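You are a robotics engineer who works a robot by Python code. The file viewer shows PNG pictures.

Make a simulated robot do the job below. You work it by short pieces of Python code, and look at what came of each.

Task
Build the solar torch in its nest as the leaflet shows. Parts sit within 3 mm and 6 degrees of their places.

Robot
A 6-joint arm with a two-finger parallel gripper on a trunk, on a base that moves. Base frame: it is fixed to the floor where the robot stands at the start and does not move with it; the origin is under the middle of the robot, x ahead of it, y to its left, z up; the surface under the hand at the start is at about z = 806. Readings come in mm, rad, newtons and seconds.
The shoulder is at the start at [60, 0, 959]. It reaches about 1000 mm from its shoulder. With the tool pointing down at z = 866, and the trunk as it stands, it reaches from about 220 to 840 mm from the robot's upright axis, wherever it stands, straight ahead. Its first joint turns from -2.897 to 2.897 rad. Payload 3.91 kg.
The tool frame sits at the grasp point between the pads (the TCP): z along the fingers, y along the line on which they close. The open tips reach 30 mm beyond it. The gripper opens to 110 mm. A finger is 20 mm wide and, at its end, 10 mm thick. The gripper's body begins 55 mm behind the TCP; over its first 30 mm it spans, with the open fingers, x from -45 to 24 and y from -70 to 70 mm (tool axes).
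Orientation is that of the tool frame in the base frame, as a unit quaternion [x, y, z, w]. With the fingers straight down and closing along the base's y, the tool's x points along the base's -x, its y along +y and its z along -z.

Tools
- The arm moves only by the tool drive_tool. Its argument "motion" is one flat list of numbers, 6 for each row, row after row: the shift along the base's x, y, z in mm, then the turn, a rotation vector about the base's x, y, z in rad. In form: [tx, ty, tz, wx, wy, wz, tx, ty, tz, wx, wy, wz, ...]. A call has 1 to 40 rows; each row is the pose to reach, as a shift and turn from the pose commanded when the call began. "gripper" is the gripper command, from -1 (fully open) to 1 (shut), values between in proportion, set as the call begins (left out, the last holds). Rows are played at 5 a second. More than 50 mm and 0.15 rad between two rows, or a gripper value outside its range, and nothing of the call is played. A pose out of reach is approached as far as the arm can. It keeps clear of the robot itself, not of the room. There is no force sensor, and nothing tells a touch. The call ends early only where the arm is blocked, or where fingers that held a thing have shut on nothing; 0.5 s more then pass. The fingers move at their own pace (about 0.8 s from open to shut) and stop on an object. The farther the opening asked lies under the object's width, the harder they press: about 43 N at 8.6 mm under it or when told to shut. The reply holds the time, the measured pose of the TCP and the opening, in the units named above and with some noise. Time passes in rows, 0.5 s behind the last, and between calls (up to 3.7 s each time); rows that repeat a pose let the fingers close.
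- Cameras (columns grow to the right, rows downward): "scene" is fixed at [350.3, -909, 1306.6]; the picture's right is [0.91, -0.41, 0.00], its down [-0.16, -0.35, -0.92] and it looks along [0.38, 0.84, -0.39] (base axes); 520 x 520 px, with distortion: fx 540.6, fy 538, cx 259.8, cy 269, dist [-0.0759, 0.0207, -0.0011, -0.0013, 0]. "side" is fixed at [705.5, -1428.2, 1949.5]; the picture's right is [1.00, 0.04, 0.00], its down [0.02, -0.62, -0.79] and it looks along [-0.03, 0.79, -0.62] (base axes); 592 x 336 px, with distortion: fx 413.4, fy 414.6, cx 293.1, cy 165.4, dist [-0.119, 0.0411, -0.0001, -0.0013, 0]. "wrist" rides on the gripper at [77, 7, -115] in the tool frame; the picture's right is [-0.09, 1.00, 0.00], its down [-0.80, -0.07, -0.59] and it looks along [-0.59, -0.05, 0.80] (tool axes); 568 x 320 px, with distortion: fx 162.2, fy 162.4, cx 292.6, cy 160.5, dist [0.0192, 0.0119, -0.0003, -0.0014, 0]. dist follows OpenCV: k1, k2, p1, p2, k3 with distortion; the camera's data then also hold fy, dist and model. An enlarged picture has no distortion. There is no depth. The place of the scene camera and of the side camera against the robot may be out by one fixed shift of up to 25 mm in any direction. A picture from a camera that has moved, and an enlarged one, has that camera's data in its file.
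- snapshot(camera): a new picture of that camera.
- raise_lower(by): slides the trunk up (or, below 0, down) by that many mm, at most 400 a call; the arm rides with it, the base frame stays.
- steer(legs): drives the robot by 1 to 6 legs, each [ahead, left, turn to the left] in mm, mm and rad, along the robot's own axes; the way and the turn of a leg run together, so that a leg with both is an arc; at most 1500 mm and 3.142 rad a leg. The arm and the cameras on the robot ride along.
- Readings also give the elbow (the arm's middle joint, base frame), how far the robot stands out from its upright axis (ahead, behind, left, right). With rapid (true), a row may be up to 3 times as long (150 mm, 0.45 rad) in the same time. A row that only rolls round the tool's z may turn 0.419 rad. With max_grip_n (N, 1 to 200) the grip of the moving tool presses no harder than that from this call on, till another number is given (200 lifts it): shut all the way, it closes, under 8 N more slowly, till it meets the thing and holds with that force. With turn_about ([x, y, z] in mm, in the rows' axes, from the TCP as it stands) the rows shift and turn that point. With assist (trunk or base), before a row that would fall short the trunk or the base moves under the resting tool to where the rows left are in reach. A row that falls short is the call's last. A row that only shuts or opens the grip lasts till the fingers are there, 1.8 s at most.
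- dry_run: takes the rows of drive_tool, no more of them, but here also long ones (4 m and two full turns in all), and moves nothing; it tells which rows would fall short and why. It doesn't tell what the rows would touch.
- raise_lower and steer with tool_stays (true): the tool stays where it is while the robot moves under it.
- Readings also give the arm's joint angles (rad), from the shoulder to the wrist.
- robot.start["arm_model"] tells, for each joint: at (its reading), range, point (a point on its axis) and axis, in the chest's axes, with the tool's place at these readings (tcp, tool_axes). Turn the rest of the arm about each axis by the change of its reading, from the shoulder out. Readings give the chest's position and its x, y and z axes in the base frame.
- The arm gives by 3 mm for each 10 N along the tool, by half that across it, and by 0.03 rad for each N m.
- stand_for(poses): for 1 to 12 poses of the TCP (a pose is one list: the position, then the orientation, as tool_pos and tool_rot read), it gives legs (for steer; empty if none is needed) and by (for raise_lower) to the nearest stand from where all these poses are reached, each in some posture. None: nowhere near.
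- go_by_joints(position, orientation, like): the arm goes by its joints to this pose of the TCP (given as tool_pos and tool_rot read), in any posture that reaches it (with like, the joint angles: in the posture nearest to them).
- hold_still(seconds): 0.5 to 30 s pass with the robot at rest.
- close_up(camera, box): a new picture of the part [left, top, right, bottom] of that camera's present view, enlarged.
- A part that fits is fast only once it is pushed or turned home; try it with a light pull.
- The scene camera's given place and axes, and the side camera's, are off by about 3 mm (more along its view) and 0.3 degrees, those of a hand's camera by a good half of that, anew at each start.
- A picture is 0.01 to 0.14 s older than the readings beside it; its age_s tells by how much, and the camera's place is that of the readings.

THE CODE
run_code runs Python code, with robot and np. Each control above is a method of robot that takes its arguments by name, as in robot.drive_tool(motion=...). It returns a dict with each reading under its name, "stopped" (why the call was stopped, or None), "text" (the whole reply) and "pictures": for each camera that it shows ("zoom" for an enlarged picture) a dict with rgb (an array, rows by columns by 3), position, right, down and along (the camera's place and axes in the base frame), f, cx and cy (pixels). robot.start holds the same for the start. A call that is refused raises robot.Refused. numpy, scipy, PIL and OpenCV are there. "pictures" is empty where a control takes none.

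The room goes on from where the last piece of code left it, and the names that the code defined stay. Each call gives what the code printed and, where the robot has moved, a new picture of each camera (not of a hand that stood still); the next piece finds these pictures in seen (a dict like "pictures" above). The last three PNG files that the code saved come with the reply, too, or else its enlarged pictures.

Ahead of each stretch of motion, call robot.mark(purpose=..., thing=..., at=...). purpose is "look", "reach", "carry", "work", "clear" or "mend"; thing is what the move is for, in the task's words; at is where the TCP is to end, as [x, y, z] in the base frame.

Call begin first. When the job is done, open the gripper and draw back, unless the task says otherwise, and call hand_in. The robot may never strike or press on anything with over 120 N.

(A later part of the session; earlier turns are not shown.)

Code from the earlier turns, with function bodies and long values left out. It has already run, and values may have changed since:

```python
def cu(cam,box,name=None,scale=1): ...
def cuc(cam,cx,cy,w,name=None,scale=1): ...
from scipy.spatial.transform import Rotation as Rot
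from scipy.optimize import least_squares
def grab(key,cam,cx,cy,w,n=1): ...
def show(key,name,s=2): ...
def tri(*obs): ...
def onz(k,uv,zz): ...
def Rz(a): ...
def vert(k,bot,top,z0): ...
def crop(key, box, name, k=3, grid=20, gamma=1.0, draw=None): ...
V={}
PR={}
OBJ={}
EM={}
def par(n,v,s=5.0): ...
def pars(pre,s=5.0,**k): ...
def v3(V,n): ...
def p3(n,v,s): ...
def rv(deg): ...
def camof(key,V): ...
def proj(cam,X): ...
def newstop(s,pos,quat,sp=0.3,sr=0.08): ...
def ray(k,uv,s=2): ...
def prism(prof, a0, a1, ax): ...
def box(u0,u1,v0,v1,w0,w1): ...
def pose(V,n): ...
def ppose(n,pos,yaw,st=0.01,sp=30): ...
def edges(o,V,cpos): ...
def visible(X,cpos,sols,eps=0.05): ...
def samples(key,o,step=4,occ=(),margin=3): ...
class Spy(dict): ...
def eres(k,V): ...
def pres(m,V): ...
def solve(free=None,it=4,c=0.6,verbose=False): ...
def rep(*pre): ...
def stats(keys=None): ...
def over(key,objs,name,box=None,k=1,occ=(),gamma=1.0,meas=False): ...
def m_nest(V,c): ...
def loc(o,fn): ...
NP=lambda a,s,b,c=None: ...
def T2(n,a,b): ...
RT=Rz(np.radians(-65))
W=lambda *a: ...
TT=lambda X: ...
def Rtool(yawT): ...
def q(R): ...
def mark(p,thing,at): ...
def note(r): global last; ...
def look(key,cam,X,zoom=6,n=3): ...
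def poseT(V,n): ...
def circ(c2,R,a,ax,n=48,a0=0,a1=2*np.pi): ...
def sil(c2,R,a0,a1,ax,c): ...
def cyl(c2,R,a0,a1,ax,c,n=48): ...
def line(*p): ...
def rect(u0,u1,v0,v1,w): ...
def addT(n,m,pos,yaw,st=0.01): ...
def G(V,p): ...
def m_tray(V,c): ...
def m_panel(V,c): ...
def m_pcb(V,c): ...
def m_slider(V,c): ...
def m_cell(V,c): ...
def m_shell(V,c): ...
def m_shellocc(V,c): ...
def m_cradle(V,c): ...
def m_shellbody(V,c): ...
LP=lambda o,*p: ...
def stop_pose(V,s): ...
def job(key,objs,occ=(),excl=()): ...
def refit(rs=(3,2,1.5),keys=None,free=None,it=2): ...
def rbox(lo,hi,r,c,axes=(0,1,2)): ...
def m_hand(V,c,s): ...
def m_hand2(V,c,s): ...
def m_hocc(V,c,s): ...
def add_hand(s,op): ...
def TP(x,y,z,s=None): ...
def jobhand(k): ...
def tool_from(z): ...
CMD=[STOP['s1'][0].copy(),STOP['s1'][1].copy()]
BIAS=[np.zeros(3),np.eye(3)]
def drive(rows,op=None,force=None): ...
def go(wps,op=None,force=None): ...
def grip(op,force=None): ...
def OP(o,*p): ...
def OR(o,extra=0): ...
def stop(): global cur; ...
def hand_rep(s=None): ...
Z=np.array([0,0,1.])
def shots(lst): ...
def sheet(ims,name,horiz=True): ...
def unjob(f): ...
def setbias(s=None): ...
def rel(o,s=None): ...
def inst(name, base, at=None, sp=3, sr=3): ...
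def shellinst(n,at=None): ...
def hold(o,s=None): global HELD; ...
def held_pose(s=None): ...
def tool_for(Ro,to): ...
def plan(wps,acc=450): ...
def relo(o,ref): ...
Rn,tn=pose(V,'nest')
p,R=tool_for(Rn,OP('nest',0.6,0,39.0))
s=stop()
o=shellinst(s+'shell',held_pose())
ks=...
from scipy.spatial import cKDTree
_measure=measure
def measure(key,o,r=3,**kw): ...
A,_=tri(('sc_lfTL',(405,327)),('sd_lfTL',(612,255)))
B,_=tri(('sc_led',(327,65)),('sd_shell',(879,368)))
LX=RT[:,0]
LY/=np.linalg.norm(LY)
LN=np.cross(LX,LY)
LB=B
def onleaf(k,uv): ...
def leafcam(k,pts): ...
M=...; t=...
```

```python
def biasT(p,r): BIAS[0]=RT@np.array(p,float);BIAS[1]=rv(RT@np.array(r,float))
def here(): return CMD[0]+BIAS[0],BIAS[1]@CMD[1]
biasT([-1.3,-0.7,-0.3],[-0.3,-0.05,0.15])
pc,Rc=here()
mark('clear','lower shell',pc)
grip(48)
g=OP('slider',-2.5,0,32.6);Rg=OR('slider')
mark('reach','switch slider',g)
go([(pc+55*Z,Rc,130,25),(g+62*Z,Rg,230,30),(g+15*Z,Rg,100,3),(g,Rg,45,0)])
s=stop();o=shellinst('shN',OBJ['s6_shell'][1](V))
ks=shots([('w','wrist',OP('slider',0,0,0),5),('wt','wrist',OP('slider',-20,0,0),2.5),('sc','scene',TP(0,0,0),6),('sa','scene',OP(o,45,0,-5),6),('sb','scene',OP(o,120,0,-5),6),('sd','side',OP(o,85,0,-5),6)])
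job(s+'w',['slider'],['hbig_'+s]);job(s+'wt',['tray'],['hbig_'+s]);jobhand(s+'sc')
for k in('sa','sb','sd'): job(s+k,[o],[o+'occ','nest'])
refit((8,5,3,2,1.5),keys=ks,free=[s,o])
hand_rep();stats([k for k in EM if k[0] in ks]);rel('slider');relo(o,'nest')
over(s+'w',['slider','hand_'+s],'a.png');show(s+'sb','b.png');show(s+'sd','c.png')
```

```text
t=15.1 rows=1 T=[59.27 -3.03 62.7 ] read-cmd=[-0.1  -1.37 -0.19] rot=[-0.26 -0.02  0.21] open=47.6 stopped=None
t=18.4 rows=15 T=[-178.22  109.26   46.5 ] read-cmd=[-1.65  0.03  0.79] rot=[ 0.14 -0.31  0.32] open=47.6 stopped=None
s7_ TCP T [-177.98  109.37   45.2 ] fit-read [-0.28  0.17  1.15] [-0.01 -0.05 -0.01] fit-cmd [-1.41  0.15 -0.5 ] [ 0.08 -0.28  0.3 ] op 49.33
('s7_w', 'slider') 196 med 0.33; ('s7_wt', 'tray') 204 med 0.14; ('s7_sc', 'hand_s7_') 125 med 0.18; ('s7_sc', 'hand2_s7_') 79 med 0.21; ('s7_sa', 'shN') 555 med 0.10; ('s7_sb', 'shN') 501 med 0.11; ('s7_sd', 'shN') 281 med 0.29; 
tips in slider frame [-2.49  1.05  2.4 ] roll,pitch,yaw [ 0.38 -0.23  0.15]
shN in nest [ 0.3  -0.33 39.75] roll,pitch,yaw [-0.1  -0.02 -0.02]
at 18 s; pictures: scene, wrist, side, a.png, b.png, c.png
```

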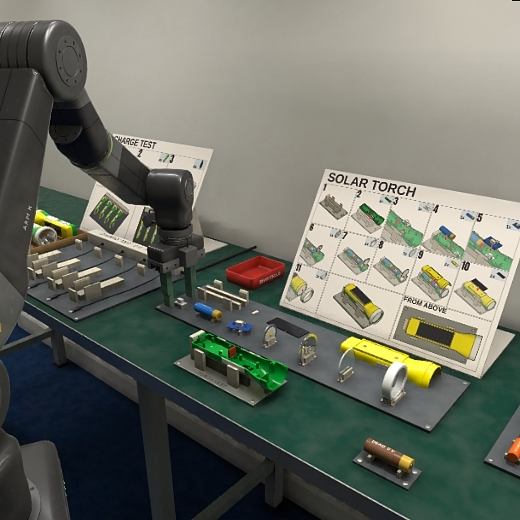

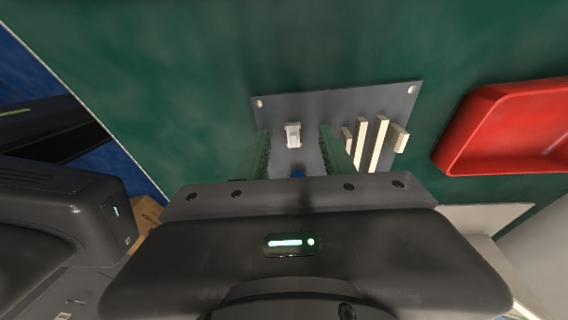

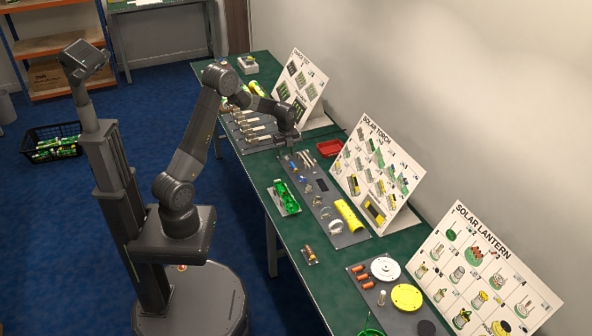

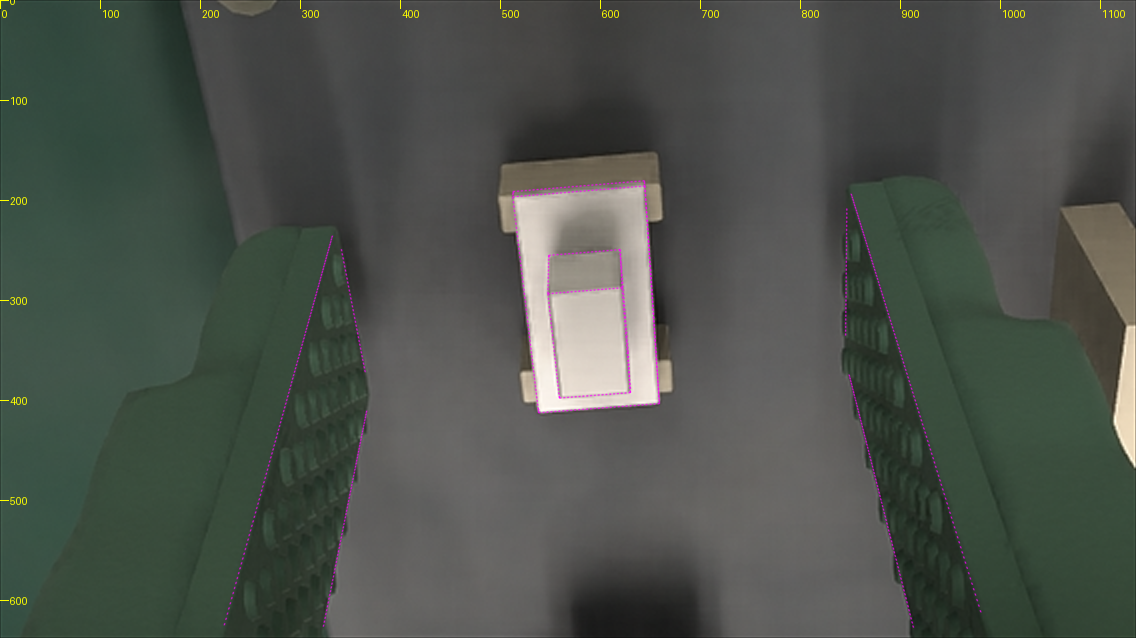

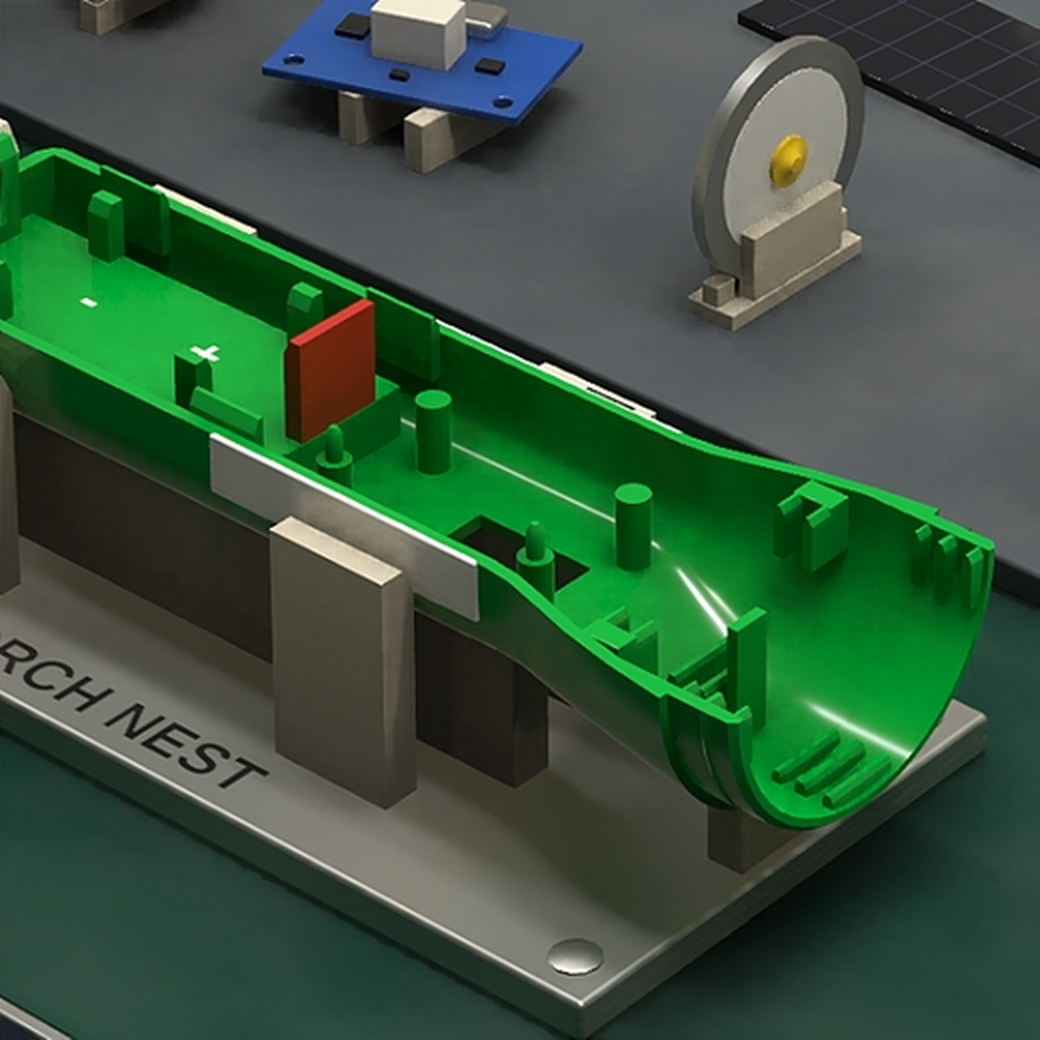

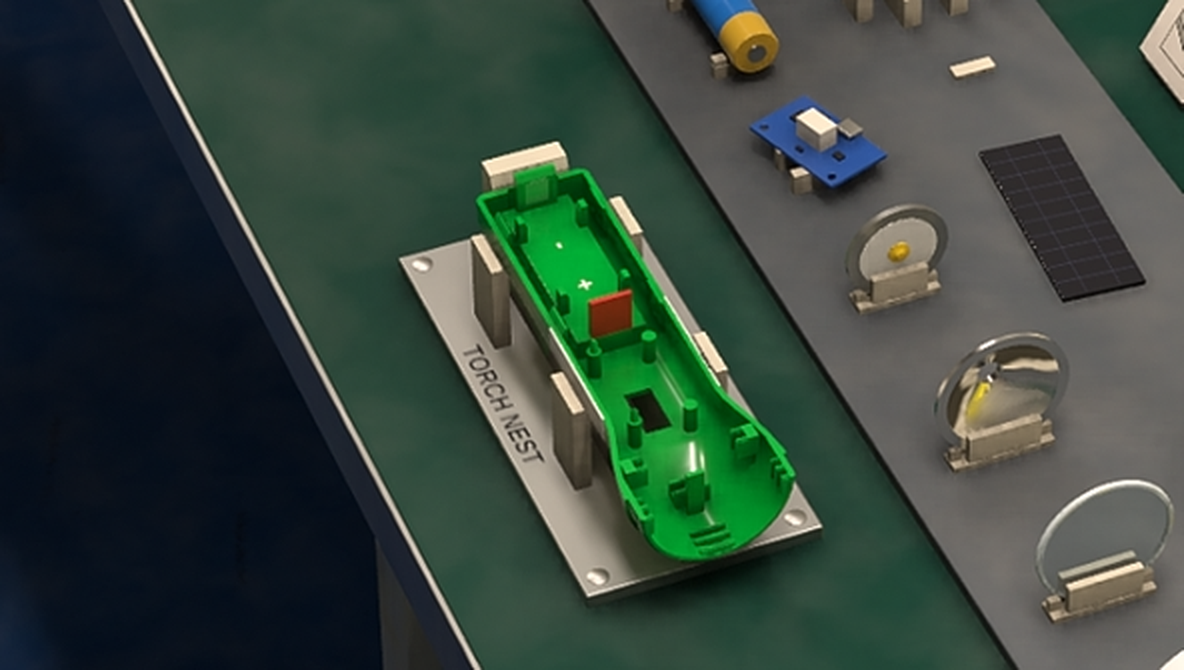

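```python
_drive=drive;TRAJ=[]
def drive(rows,op=None,force=None):
    TRAJ.append([(CMD[0]+r[:3],Rot.from_rotvec(r[3:]).as_matrix()@CMD[1]) for r in rows]);return _drive(rows,op,force)
_stop=stop;STRAJ={}
def stop():
    s=_stop();STRAJ[s]=len(TRAJ);return s
def centre_held():
    global HELD
    R,t=HELD;t=t.copy();t[1]=0;HELD=(R,t)
hold('slider');centre_held()
grip(0,12)
assert 3<last['opening']<9
biasT([-1.1,-0.7,-0.3],[-0.3,0,0.17])
Rs,ts=OBJ['shN'][1](V);p,R=tool_for(Rs,OP('shN',107.45,0,-13.3));pc,Rc=here()
mark('carry','switch slider',p)
go([(pc+75*Z,Rc,130,35),(p+55*Z,R,230,25),(p+24*Z,R,90,3),(p+13*Z,R,40,0)])
s=stop();o=inst(s+'sl','slider',held_pose())
def nestshots(s,zt=3,sh='shN',extra=()):
    ks=shots([('wt','wrist',OP(sh,35,0,0),2.6),('w','wrist',TP(0,0,32),5.5),('sc','scene',TP(0,0,8),6),('sd','side',TP(0,0,25),6)])
    job(s+'wt',['nest'],['hbig_'+s,sh+'body',*extra]);jobhand(s+'sc')
    for k in('wt','w','sc'): job(s+k,[sh],['hbig_'+s,sh+'occ','nest',*extra])
    return ks
ks=nestshots(s,extra=[o])
refit((8,5,3),keys=ks,free=[s]);inst(o,'slider',held_pose())
job(s+'w',[o],['hocc_'+s]);job(s+'sc',[o],['hocc_'+s,'shNocc']);job(s+'sd',[o],['hocc_'+s])
refit((4,3,2,1.5),keys=ks,free=[s])
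hand_rep();stats([k for k in EM if k[0] in ks]);rel(o);relo(o,'shN')
over(s+'w',[o,'shN'],'a.png',occ=['hocc_'+s,o]);over(s+'sc',[o],'b.png',(300,500,800,900),2,occ=['hocc_'+s,'shNocc']);over(s+'sd',[o],'c.png',(400,200,800,500),2.5,occ=['hocc_'+s])
```

```text
t=22.0 rows=1 T=[-177.86  109.09   45.6 ] read-cmd=[-1.29 -0.14 -0.11] rot=[-0.12 -0.34 -0.19] open=6.3 stopped=None
t=25.4 rows=16 T=[103.45  -2.23  75.2 ] read-cmd=[-0.67 -0.51 -0.8 ] rot=[-0.2  -0.32 -0.12] open=6.3 stopped=None
s8_ TCP T [102.82  -2.24  75.2 ] fit-read [ 0.54 -0.3  -0.49] [-0.17 -0.13 -0.01] fit-cmd [-1.3  -0.52 -0.81] [-0.4  -0.44 -0.14] op 7.70
('s8_wt', 'nest') 333 med 0.55; ('s8_sc', 'hand_s8_') 104 med 0.11; ('s8_sc', 'hand2_s8_') 94 med 0.20; ('s8_wt', 'shN') 319 med 0.21; ('s8_w', 'shN') 243 med 0.19; ('s8_sc', 'shN') 428 med 0.13; ('s8_w', 's8_sl') 105 med 0.42; ('s8_sc', 's8_sl') 57 med 0.46; ('s8_sd', 's8_sl') 22 med 0.28; 
tips in s8_sl frame [-2.44 -0.03  2.34] roll,pitch,yaw [ 1.17 -0.61 -0.2 ]
s8_sl in shN [107.44   0.08  -0.75] roll,pitch,yaw [-0.9  -0.07  0.04]
at 25 s; pictures: scene, wrist, side, a.png, b.png, c.png
```

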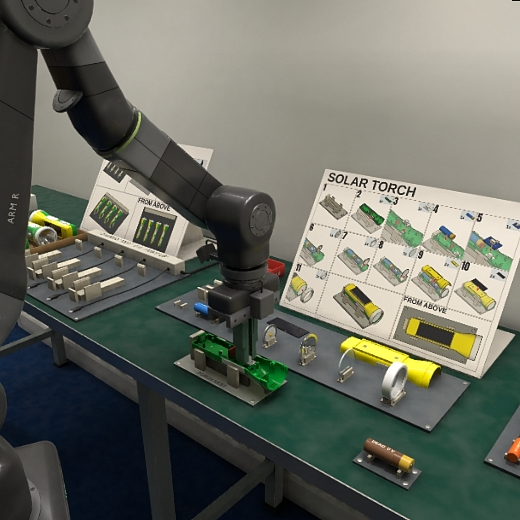

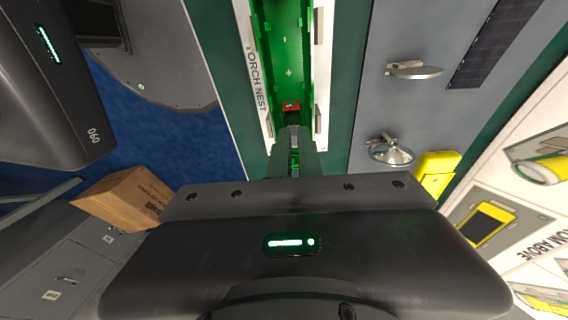

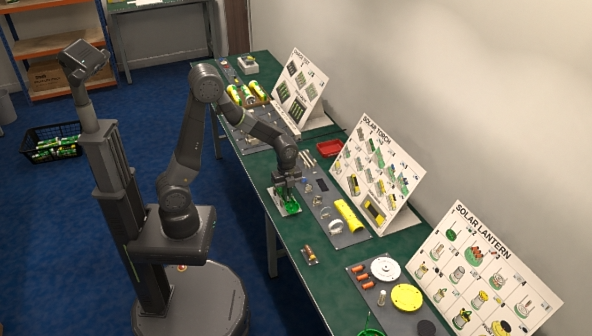

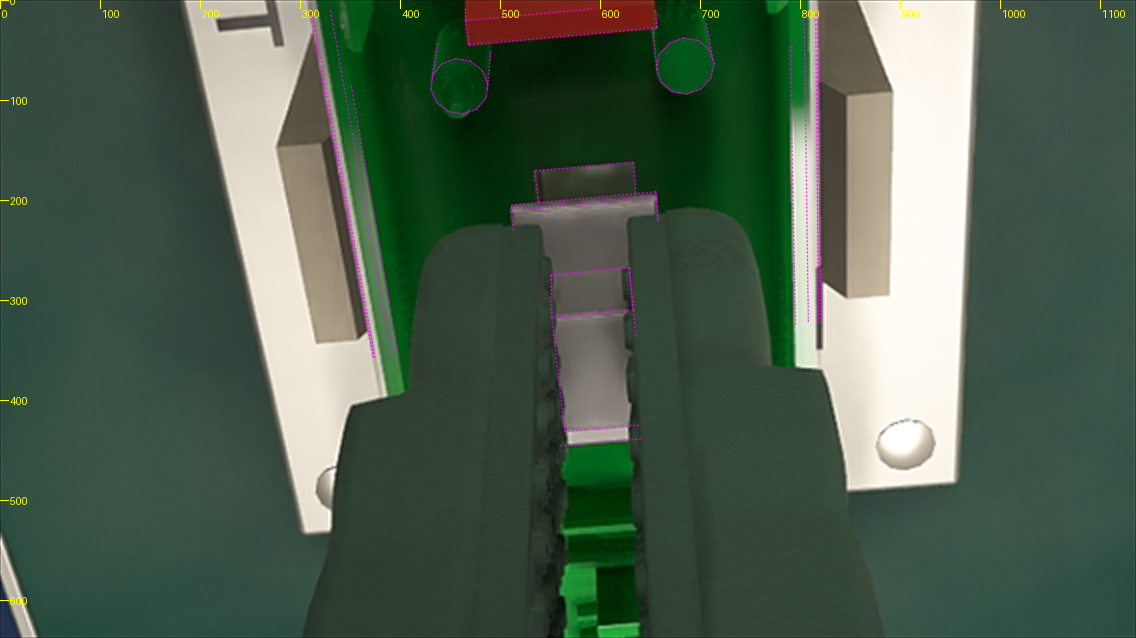

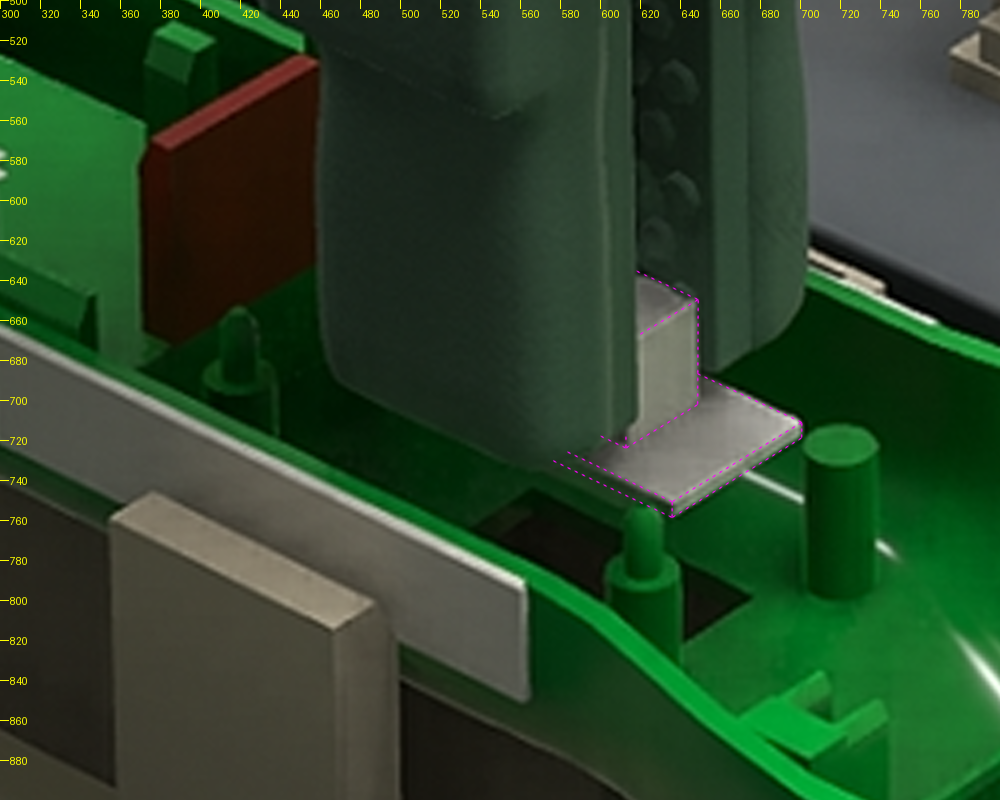

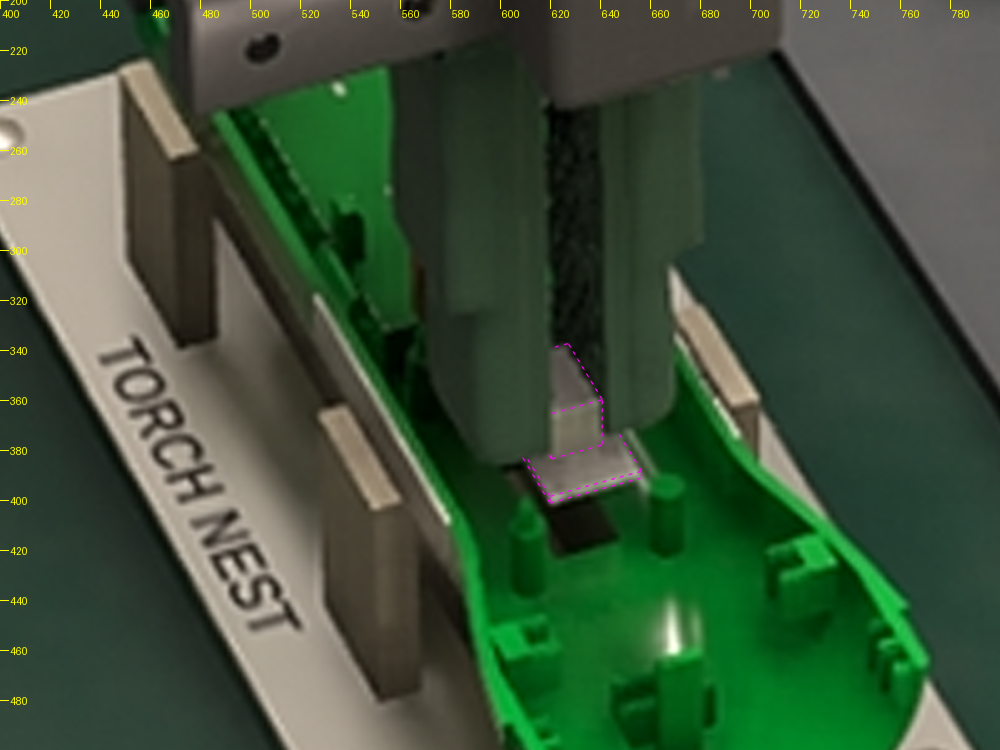

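```python
def shift(ds,v=30,op=None,force=None,b=2):
    pc,Rc=here();ds=np.atleast_2d(ds);vs=np.broadcast_to(v,len(ds))
    return go([(pc+d,Rc,vv,b) for d,vv in zip(ds,vs)],op,force)
d=OP('shN',107.45,0,-14.1)-OP(o,0,0,0);hold(o)
mark('carry','switch slider',here()[0]+d)
shift(d,25)
s=stop();o=inst(s+'sl','slider',held_pose())
ks=nestshots(s,extra=[o])
refit((8,5,3),keys=ks,free=[s]);inst(o,'slider',held_pose())
job(s+'w',[o],['hocc_'+s]);job(s+'sc',[o],['hocc_'+s,'shNocc','shN']);job(s+'sd',[o],['hocc_'+s])
refit((4,3,2,1.5),keys=ks,free=[s])
hand_rep();stats([k for k in EM if k[0] in ks]);rel(o);relo(o,'shN')
shots([('wled','wrist',W(63,109,25),6),('wref','wrist',W(145,109,30),6)])
over(s+'w',[o,'shN'],'a.png',occ=['hocc_'+s,o]);over(s+'sc',[o],'b.png',(300,500,800,900),2,occ=['hocc_'+s,'shNocc']);show(s+'wref','c.png')
```

```text
t=26.7 rows=5 T=[103.34  -1.29  62.9 ] read-cmd=[-0.8   0.53  0.24] rot=[-0.2  -0.32 -0.12] open=6.3 stopped=None
s9_ TCP T [102.61  -2.22  62.62] fit-read [0.02 0.07 0.7 ] [-0.16 -0.2   0.05] fit-cmd [-1.53 -0.4  -0.04] [-0.38 -0.46 -0.14] op 7.71
('s9_wt', 'nest') 330 med 0.66; ('s9_sc', 'hand_s9_') 105 med 0.27; ('s9_sc', 'hand2_s9_') 83 med 0.19; ('s9_wt', 'shN') 332 med 0.32; ('s9_w', 'shN') 261 med 0.18; ('s9_sc', 'shN') 425 med 0.22; ('s9_w', 's9_sl') 111 med 0.31; ('s9_sc', 's9_sl') 45 med 0.55; ('s9_sd', 's9_sl') 24 med 0.53; 
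tips in s9_sl frame [-2.46 -0.03  2.38] roll,pitch,yaw [ 1.33 -0.79 -0.28]
s9_sl in shN [107.25   0.12 -13.38] roll,pitch,yaw [-1.04  0.09  0.12]
at 27 s; pictures: scene, wrist, side, a.png, b.png, c.png
```

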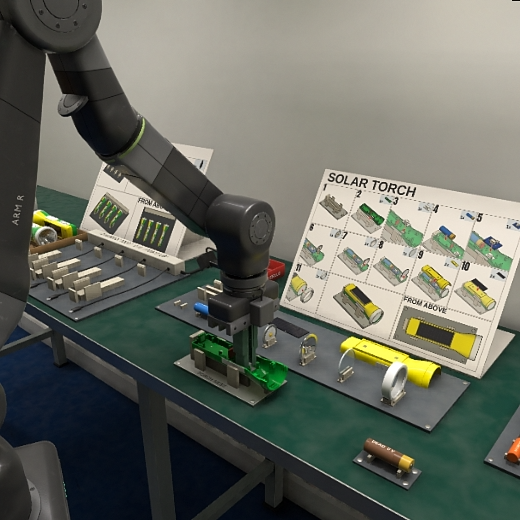

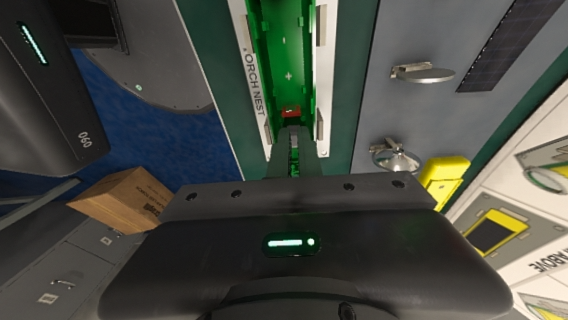

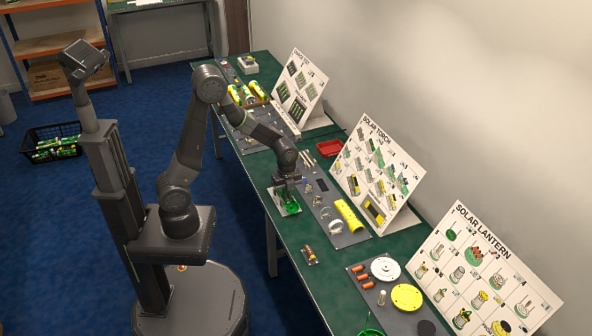

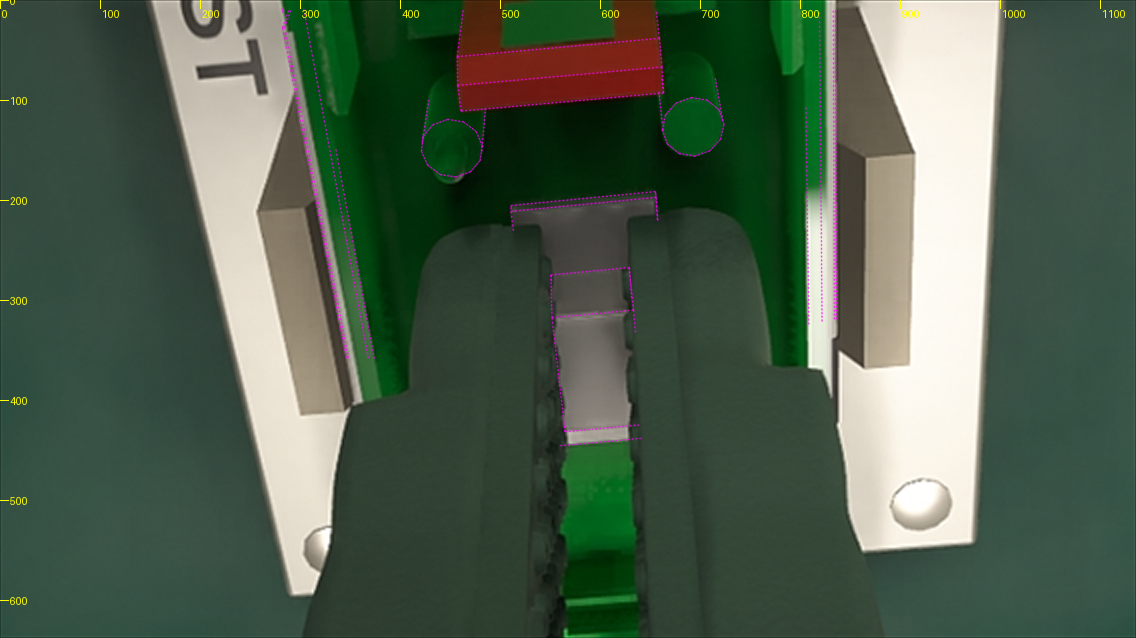

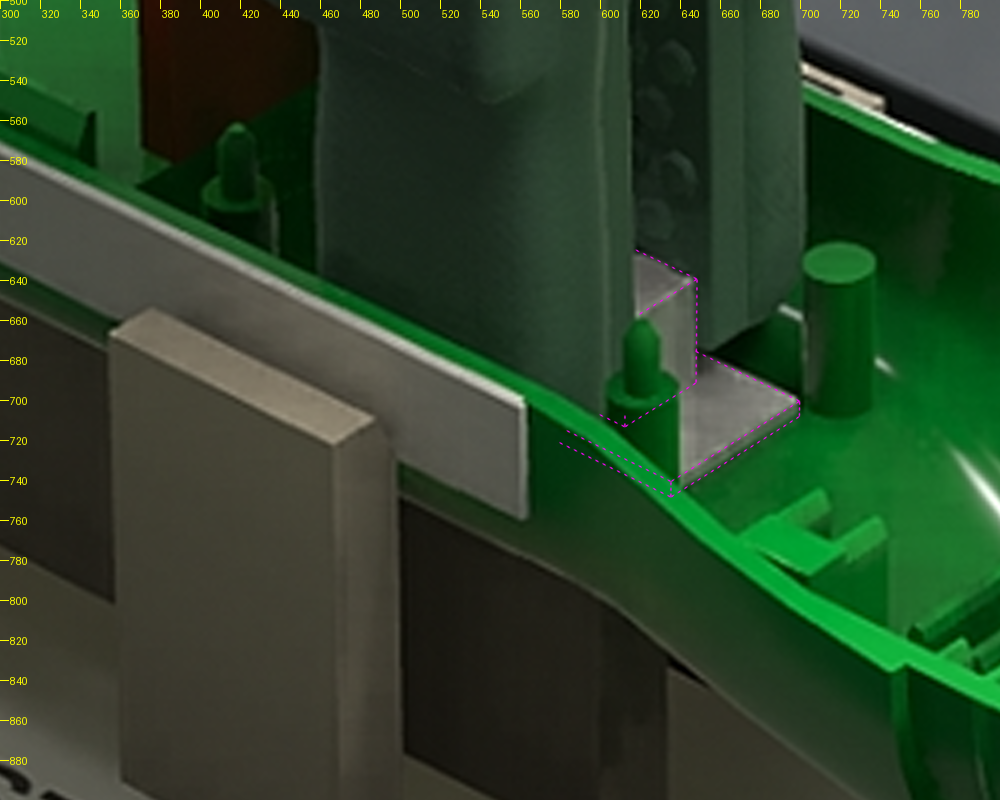

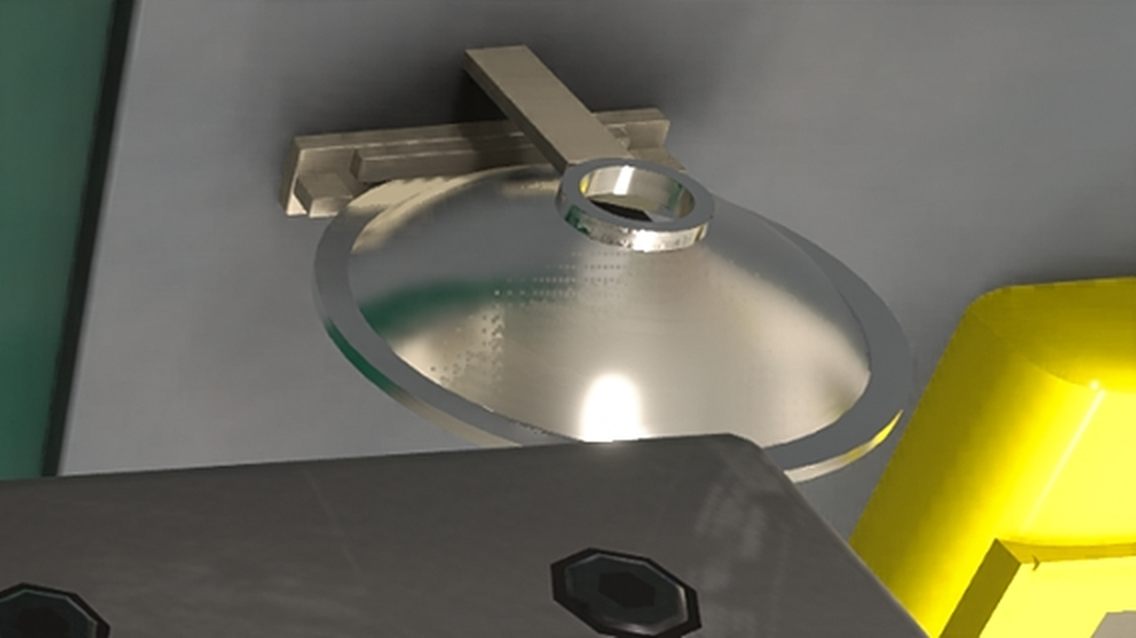

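```python
pc,Rc=here();mark('clear','switch slider',pc)
grip(10.5)
biasT([-1.3,-0.4,-0.5],[-0.2,-0.2,0.1]);pc,Rc=here()
g=OP('cell',0,0,28.1);Rg=OR('cell')
mark('reach','cell',g)
go([(pc+15*Z,Rc,60,1),(pc+58*Z,Rc,130,25),(g+70*Z,Rg,230,30),(g+24*Z,Rg,80,0)])
s=stop();o=inst('slN','slider',OBJ['s9_sl'][1](V));sh=shellinst('shN2',OBJ['shN'][1](V))
ks=shots([('w','wrist',OP('cell',-10,0,0),3.5),('sc','scene',TP(0,0,12),6),('sb','scene',OP(sh,100,0,-5),6),('sd','side',OP(sh,85,0,-5),6),('wc','wrist',OP('cradle',30,0,10),3)])
job(s+'w',['cell'],['hbig_'+s]);job(s+'wc',['cradle'],['hbig_'+s]);jobhand(s+'sc')
for k in('sb','sd'): job(s+k,[sh,o],[sh+'occ','nest',o,sh])
refit((6,4,3,2,1.5),keys=ks,free=[s,o,sh])
hand_rep();stats([k for k in EM if k[0] in ks]);rel('cell');relo(sh,'nest');relo(o,sh)
over(s+'w',['cell'],'a.png',occ=['hbig_'+s]);show(s+'sb','b.png');over(s+'wc',['cradle'],'c.png',occ=['hbig_'+s])
```

```text
t=27.5 rows=1 T=[103.87  -1.1   62.4 ] read-cmd=[-0.27  0.72 -0.26] rot=[-0.13 -0.   -0.22] open=10.1 stopped=None
t=30.6 rows=14 T=[-95.65 109.81  70.4 ] read-cmd=[-1.02  0.08 -0.77] rot=[ 0.02 -0.33 -0.14] open=10.1 stopped=None
s10_ TCP T [-95.93 109.51  70.28] fit-read [-0.29 -0.69  0.9 ] [-0.11 -0.02 -0.12] fit-cmd [-1.31 -0.22 -0.88] [-0.16 -0.32 -0.27] op 11.60
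('s10_w', 'cell') 114 med 0.20; ('s10_wc', 'cradle') 308 med 0.13; ('s10_sc', 'hand_s10_') 94 med 0.08; ('s10_sc', 'hand2_s10_') 89 med 0.36; ('s10_sb', 'shN2') 559 med 0.11; ('s10_sb', 'slN') 92 med 0.22; ('s10_sd', 'shN2') 262 med 0.24; ('s10_sd', 'slN') 48 med 0.21; 
tips in cell frame [ 0.06  0.21 21.72] roll,pitch,yaw [ 0.05 -0.12 -0.37]
shN2 in nest [ 0.49 -0.46 39.87] roll,pitch,yaw [-0.13 -0.07 -0.07]
slN in shN2 [107.36   0.55 -13.42] roll,pitch,yaw [ 0.7  -0.03 -1.12]
at 31 s; pictures: scene, wrist, side, a.png, b.png, c.png
```

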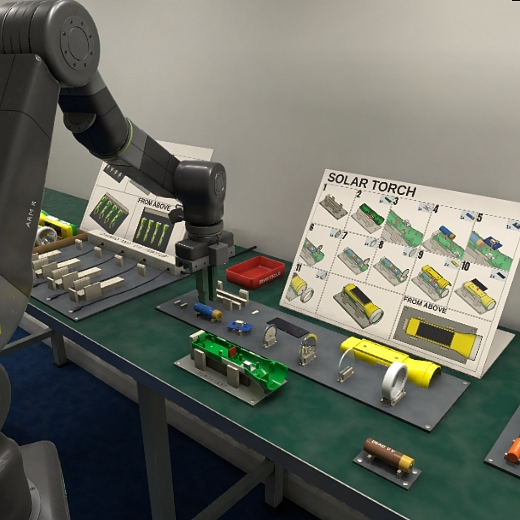

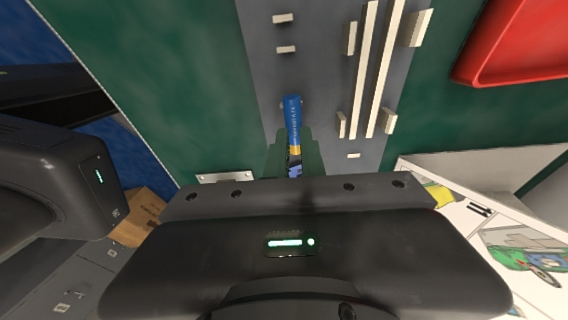

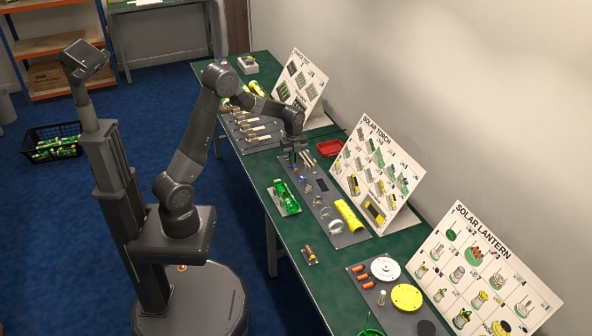

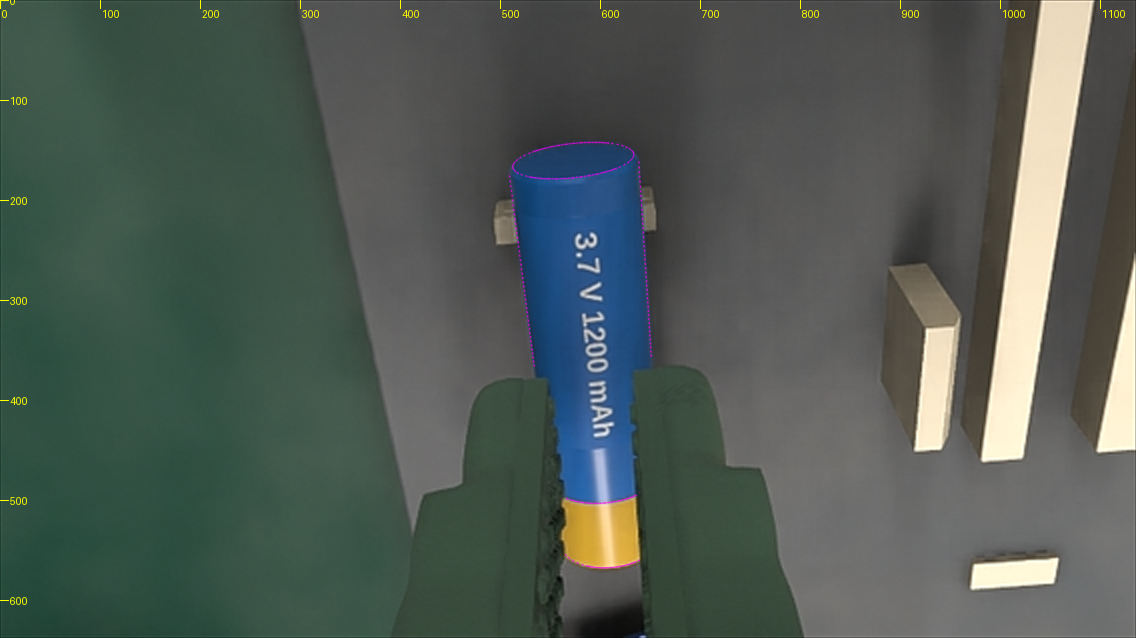

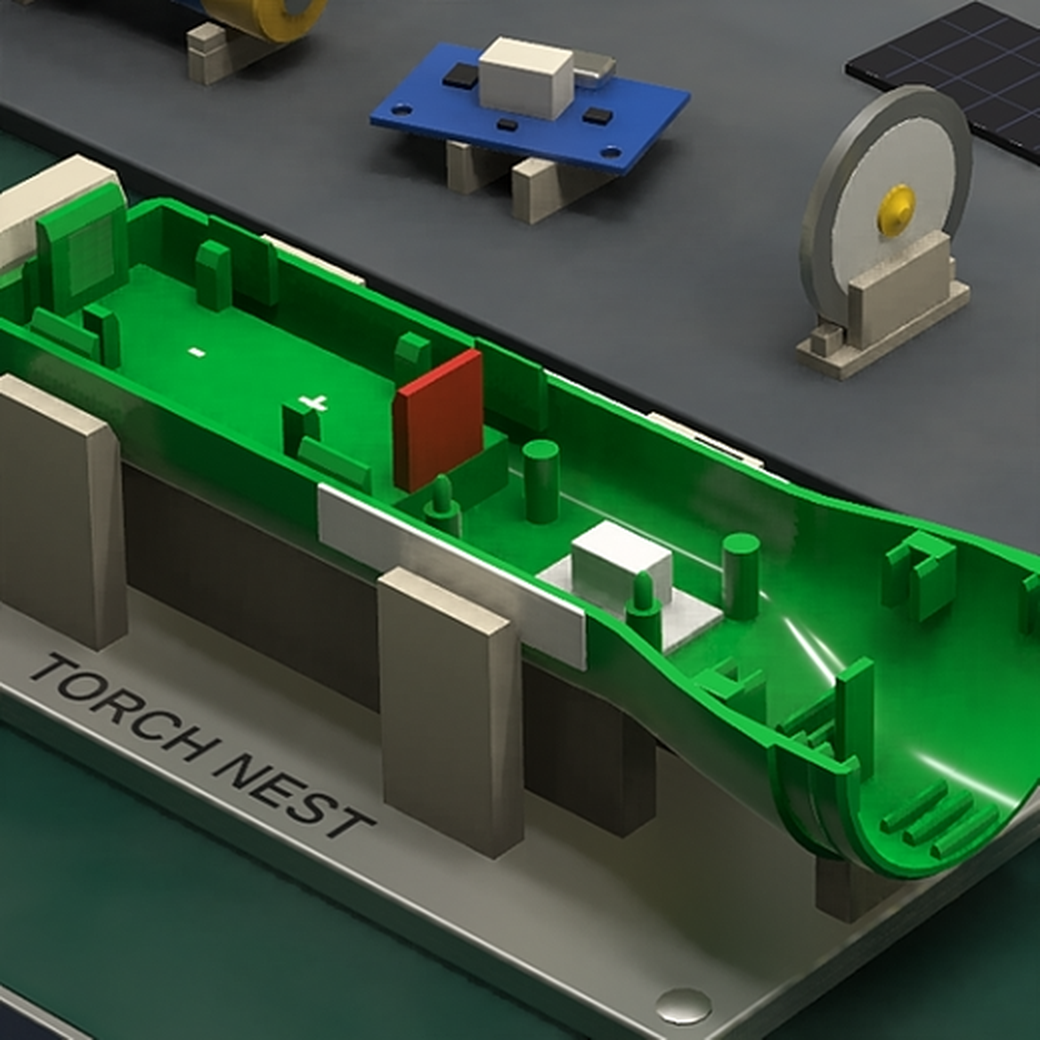

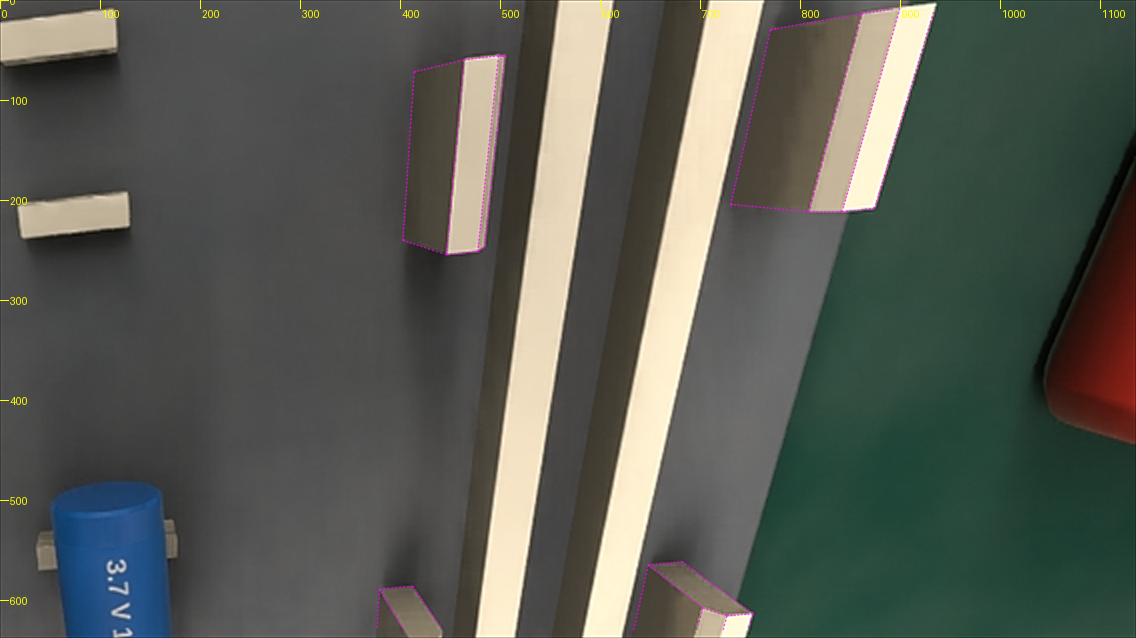

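```python
d=OP('cell',0,0,-2.0)-TP(0,0,30)
mark('reach','cell',TP(0,0,0)+d)
shift(d,20,op=32)
s=stop()
ks=shots([('w','wrist',OP('cell',-10,0,0),3.5),('sc','scene',TP(0,0,5),6),('wc','wrist',OP('cradle',30,0,10),2.6)])
job(s+'w',['cell'],['hbig_'+s]);job(s+'wc',['cradle'],['hbig_'+s]);jobhand(s+'sc')
refit((6,4,3,2,1.5),keys=ks,free=[s])
hand_rep();stats([k for k in EM if k[0] in ks]);rel('cell')
over(s+'sc',['cell','hand_'+s,'hand2_'+s],'a.png',occ=['hocc_'+s,'cell'])
```

```text
t=32.4 rows=8 T=[-96.49 109.21  45.9 ] read-cmd=[-1.8  -0.31 -1.55] rot=[-0.17 -0.45 -0.14] open=32.1 stopped=None
s11_ TCP T [-96.15 108.62  46.22] fit-read [ 0.45  1.28 -0.6 ] [-0.25  0.   -0.05] fit-cmd [-1.46 -0.9  -1.23] [-0.29 -0.26 -0.25] op 33.92
('s11_w', 'cell') 188 med 0.21; ('s11_wc', 'cradle') 284 med 0.13; ('s11_sc', 'hand_s11_') 127 med 0.39; ('s11_sc', 'hand2_s11_') 75 med 0.58; 
tips in cell frame [-0.19 -0.76 -2.35] roll,pitch,yaw [-0.09 -0.06 -0.35]
at 32 s; pictures: scene, wrist, side, a.png
```

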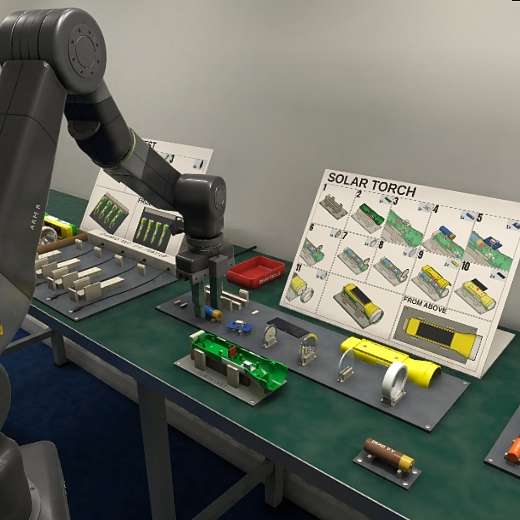

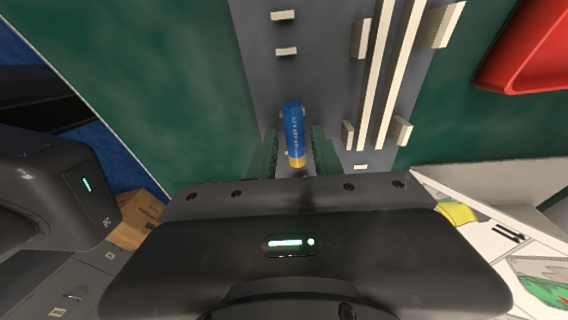

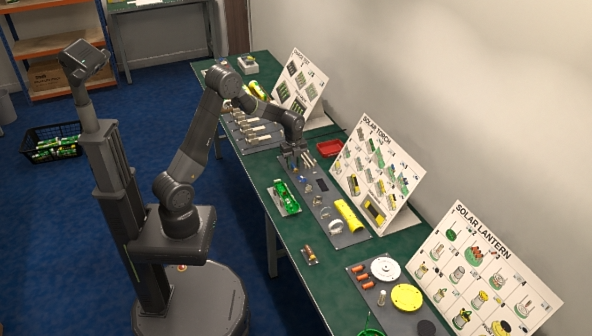

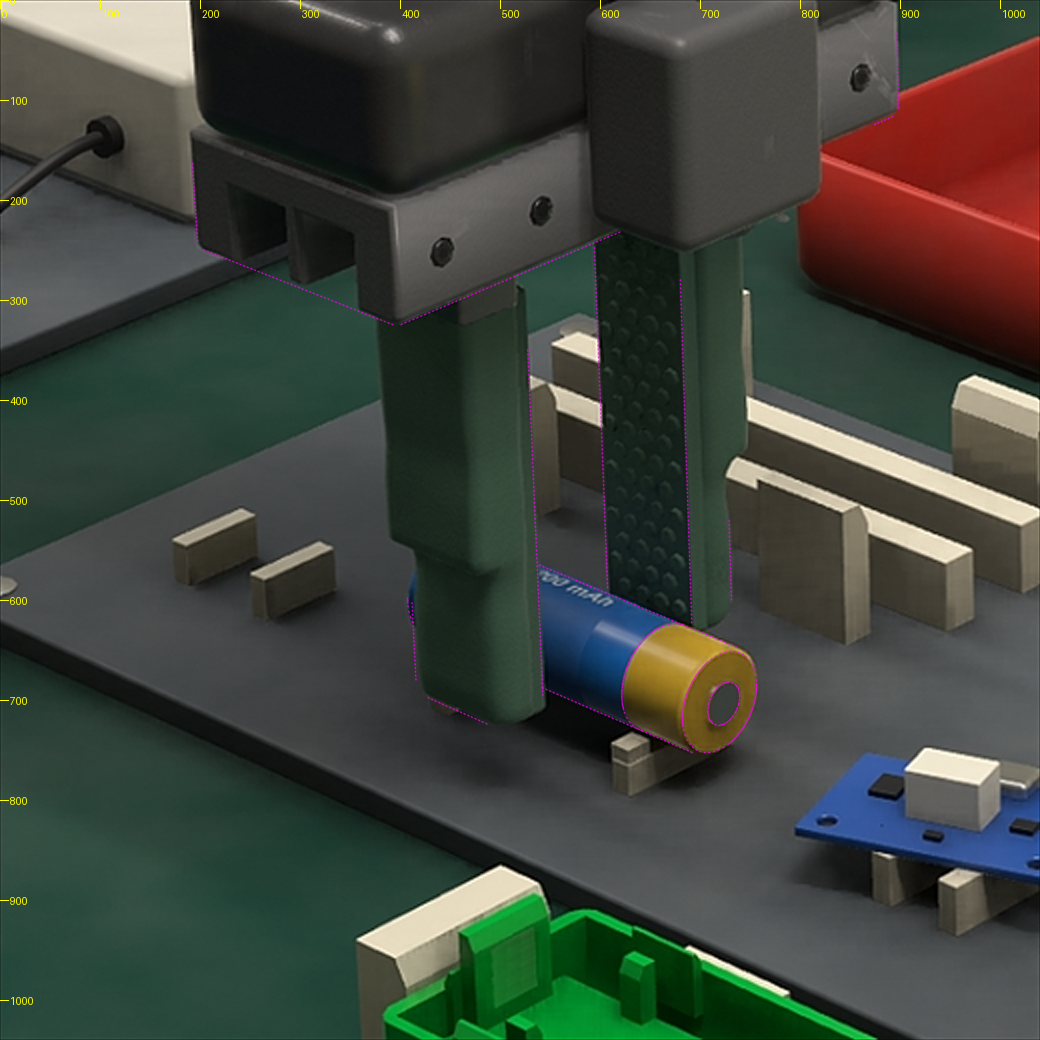

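```python
hold('cell');centre_held()
grip(0,30)
assert 14<last['opening']<19
biasT([-1.3,-0.5,-0.8],[-0.3,-0.25,-0.1])
sh='shN2';Rs,ts=OBJ[sh][1](V);p,R=tool_for(Rs,OP(sh,39.6,0,2.8));pc,Rc=here()
mark('carry','cell',p)
go([(pc+78*Z,Rc,120,30),(p+52*Z,R,200,25),(p+27*Z,R,80,3),(p+18*Z,R,35,0)])
def heldfit(base,sh,rs=(4,3,2,1.5),noroll=False,views=('w','wt','sc','sd')):
    global s,o,ks
    s=stop();o=inst(s+base,base,held_pose())
    ks=nestshots(s,sh=sh,extra=[o]+PLACED)
    refit((8,5,3),keys=ks,free=[s]);inst(o,base,held_pose())
    if noroll: PR[o+'.roll']=(V[o+'.roll'],0.01)
    for k in views: job(s+k,[o],['hocc_'+s,sh+'occ',sh]+PLACED)
    refit(rs,keys=ks,free=[s])
    hand_rep();stats([k for k in EM if k[0] in ks]);rel(o);relo(o,sh);hold(o)
PLACED=[]
heldfit('cell',sh,noroll=True)
over(s+'wt',[o,sh],'a.png',occ=['hocc_'+s,o]);over(s+'sc',[o,sh],'b.png',(150,400,900,950),1.5,occ=['hocc_'+s,sh+'occ',o])
```

```text
t=34.0 rows=1 T=[-96.5  109.66  46.1 ] read-cmd=[-1.81  0.14 -1.35] rot=[-0.14 -0.3  -0.14] open=16.7 stopped=None
t=36.8 rows=13 T=[38.19 -2.58 92.9 ] read-cmd=[-0.84 -0.92 -0.1 ] rot=[-0.01 -0.22  0.16] open=16.7 stopped=None
s12_ TCP T [38.94 -2.53 93.18] fit-read [-1.15  0.21  0.04] [ 0.02  0.05 -0.07] fit-cmd [-0.09 -0.87  0.19] [ 0.01 -0.15  0.01] op 18.36
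('s12_wt', 'nest') 267 med 0.13; ('s12_sc', 'hand_s12_') 109 med 0.21; ('s12_sc', 'hand2_s12_') 96 med 0.23; ('s12_wt', 'shN2') 110 med 0.25; ('s12_w', 'shN2') 73 med 0.19; ('s12_sc', 'shN2') 363 med 0.15; ('s12_w', 's12_cell') 153 med 0.40; ('s12_wt', 's12_cell') 163 med 0.19; ('s12_sc', 's12_cell') 147 med 0.14; ('s12_sd', 's12_cell') 110 med 0.40; 
tips in s12_cell frame [ 0.52  0.02 -2.04] roll,pitch,yaw [-0.15  0.09 -0.09]
s12_cell in shN2 [40.07 -0.28 21.48] roll,pitch,yaw [ 0.37 -0.04 -0.15]
at 37 s; pictures: scene, wrist, side, a.png, b.png
```

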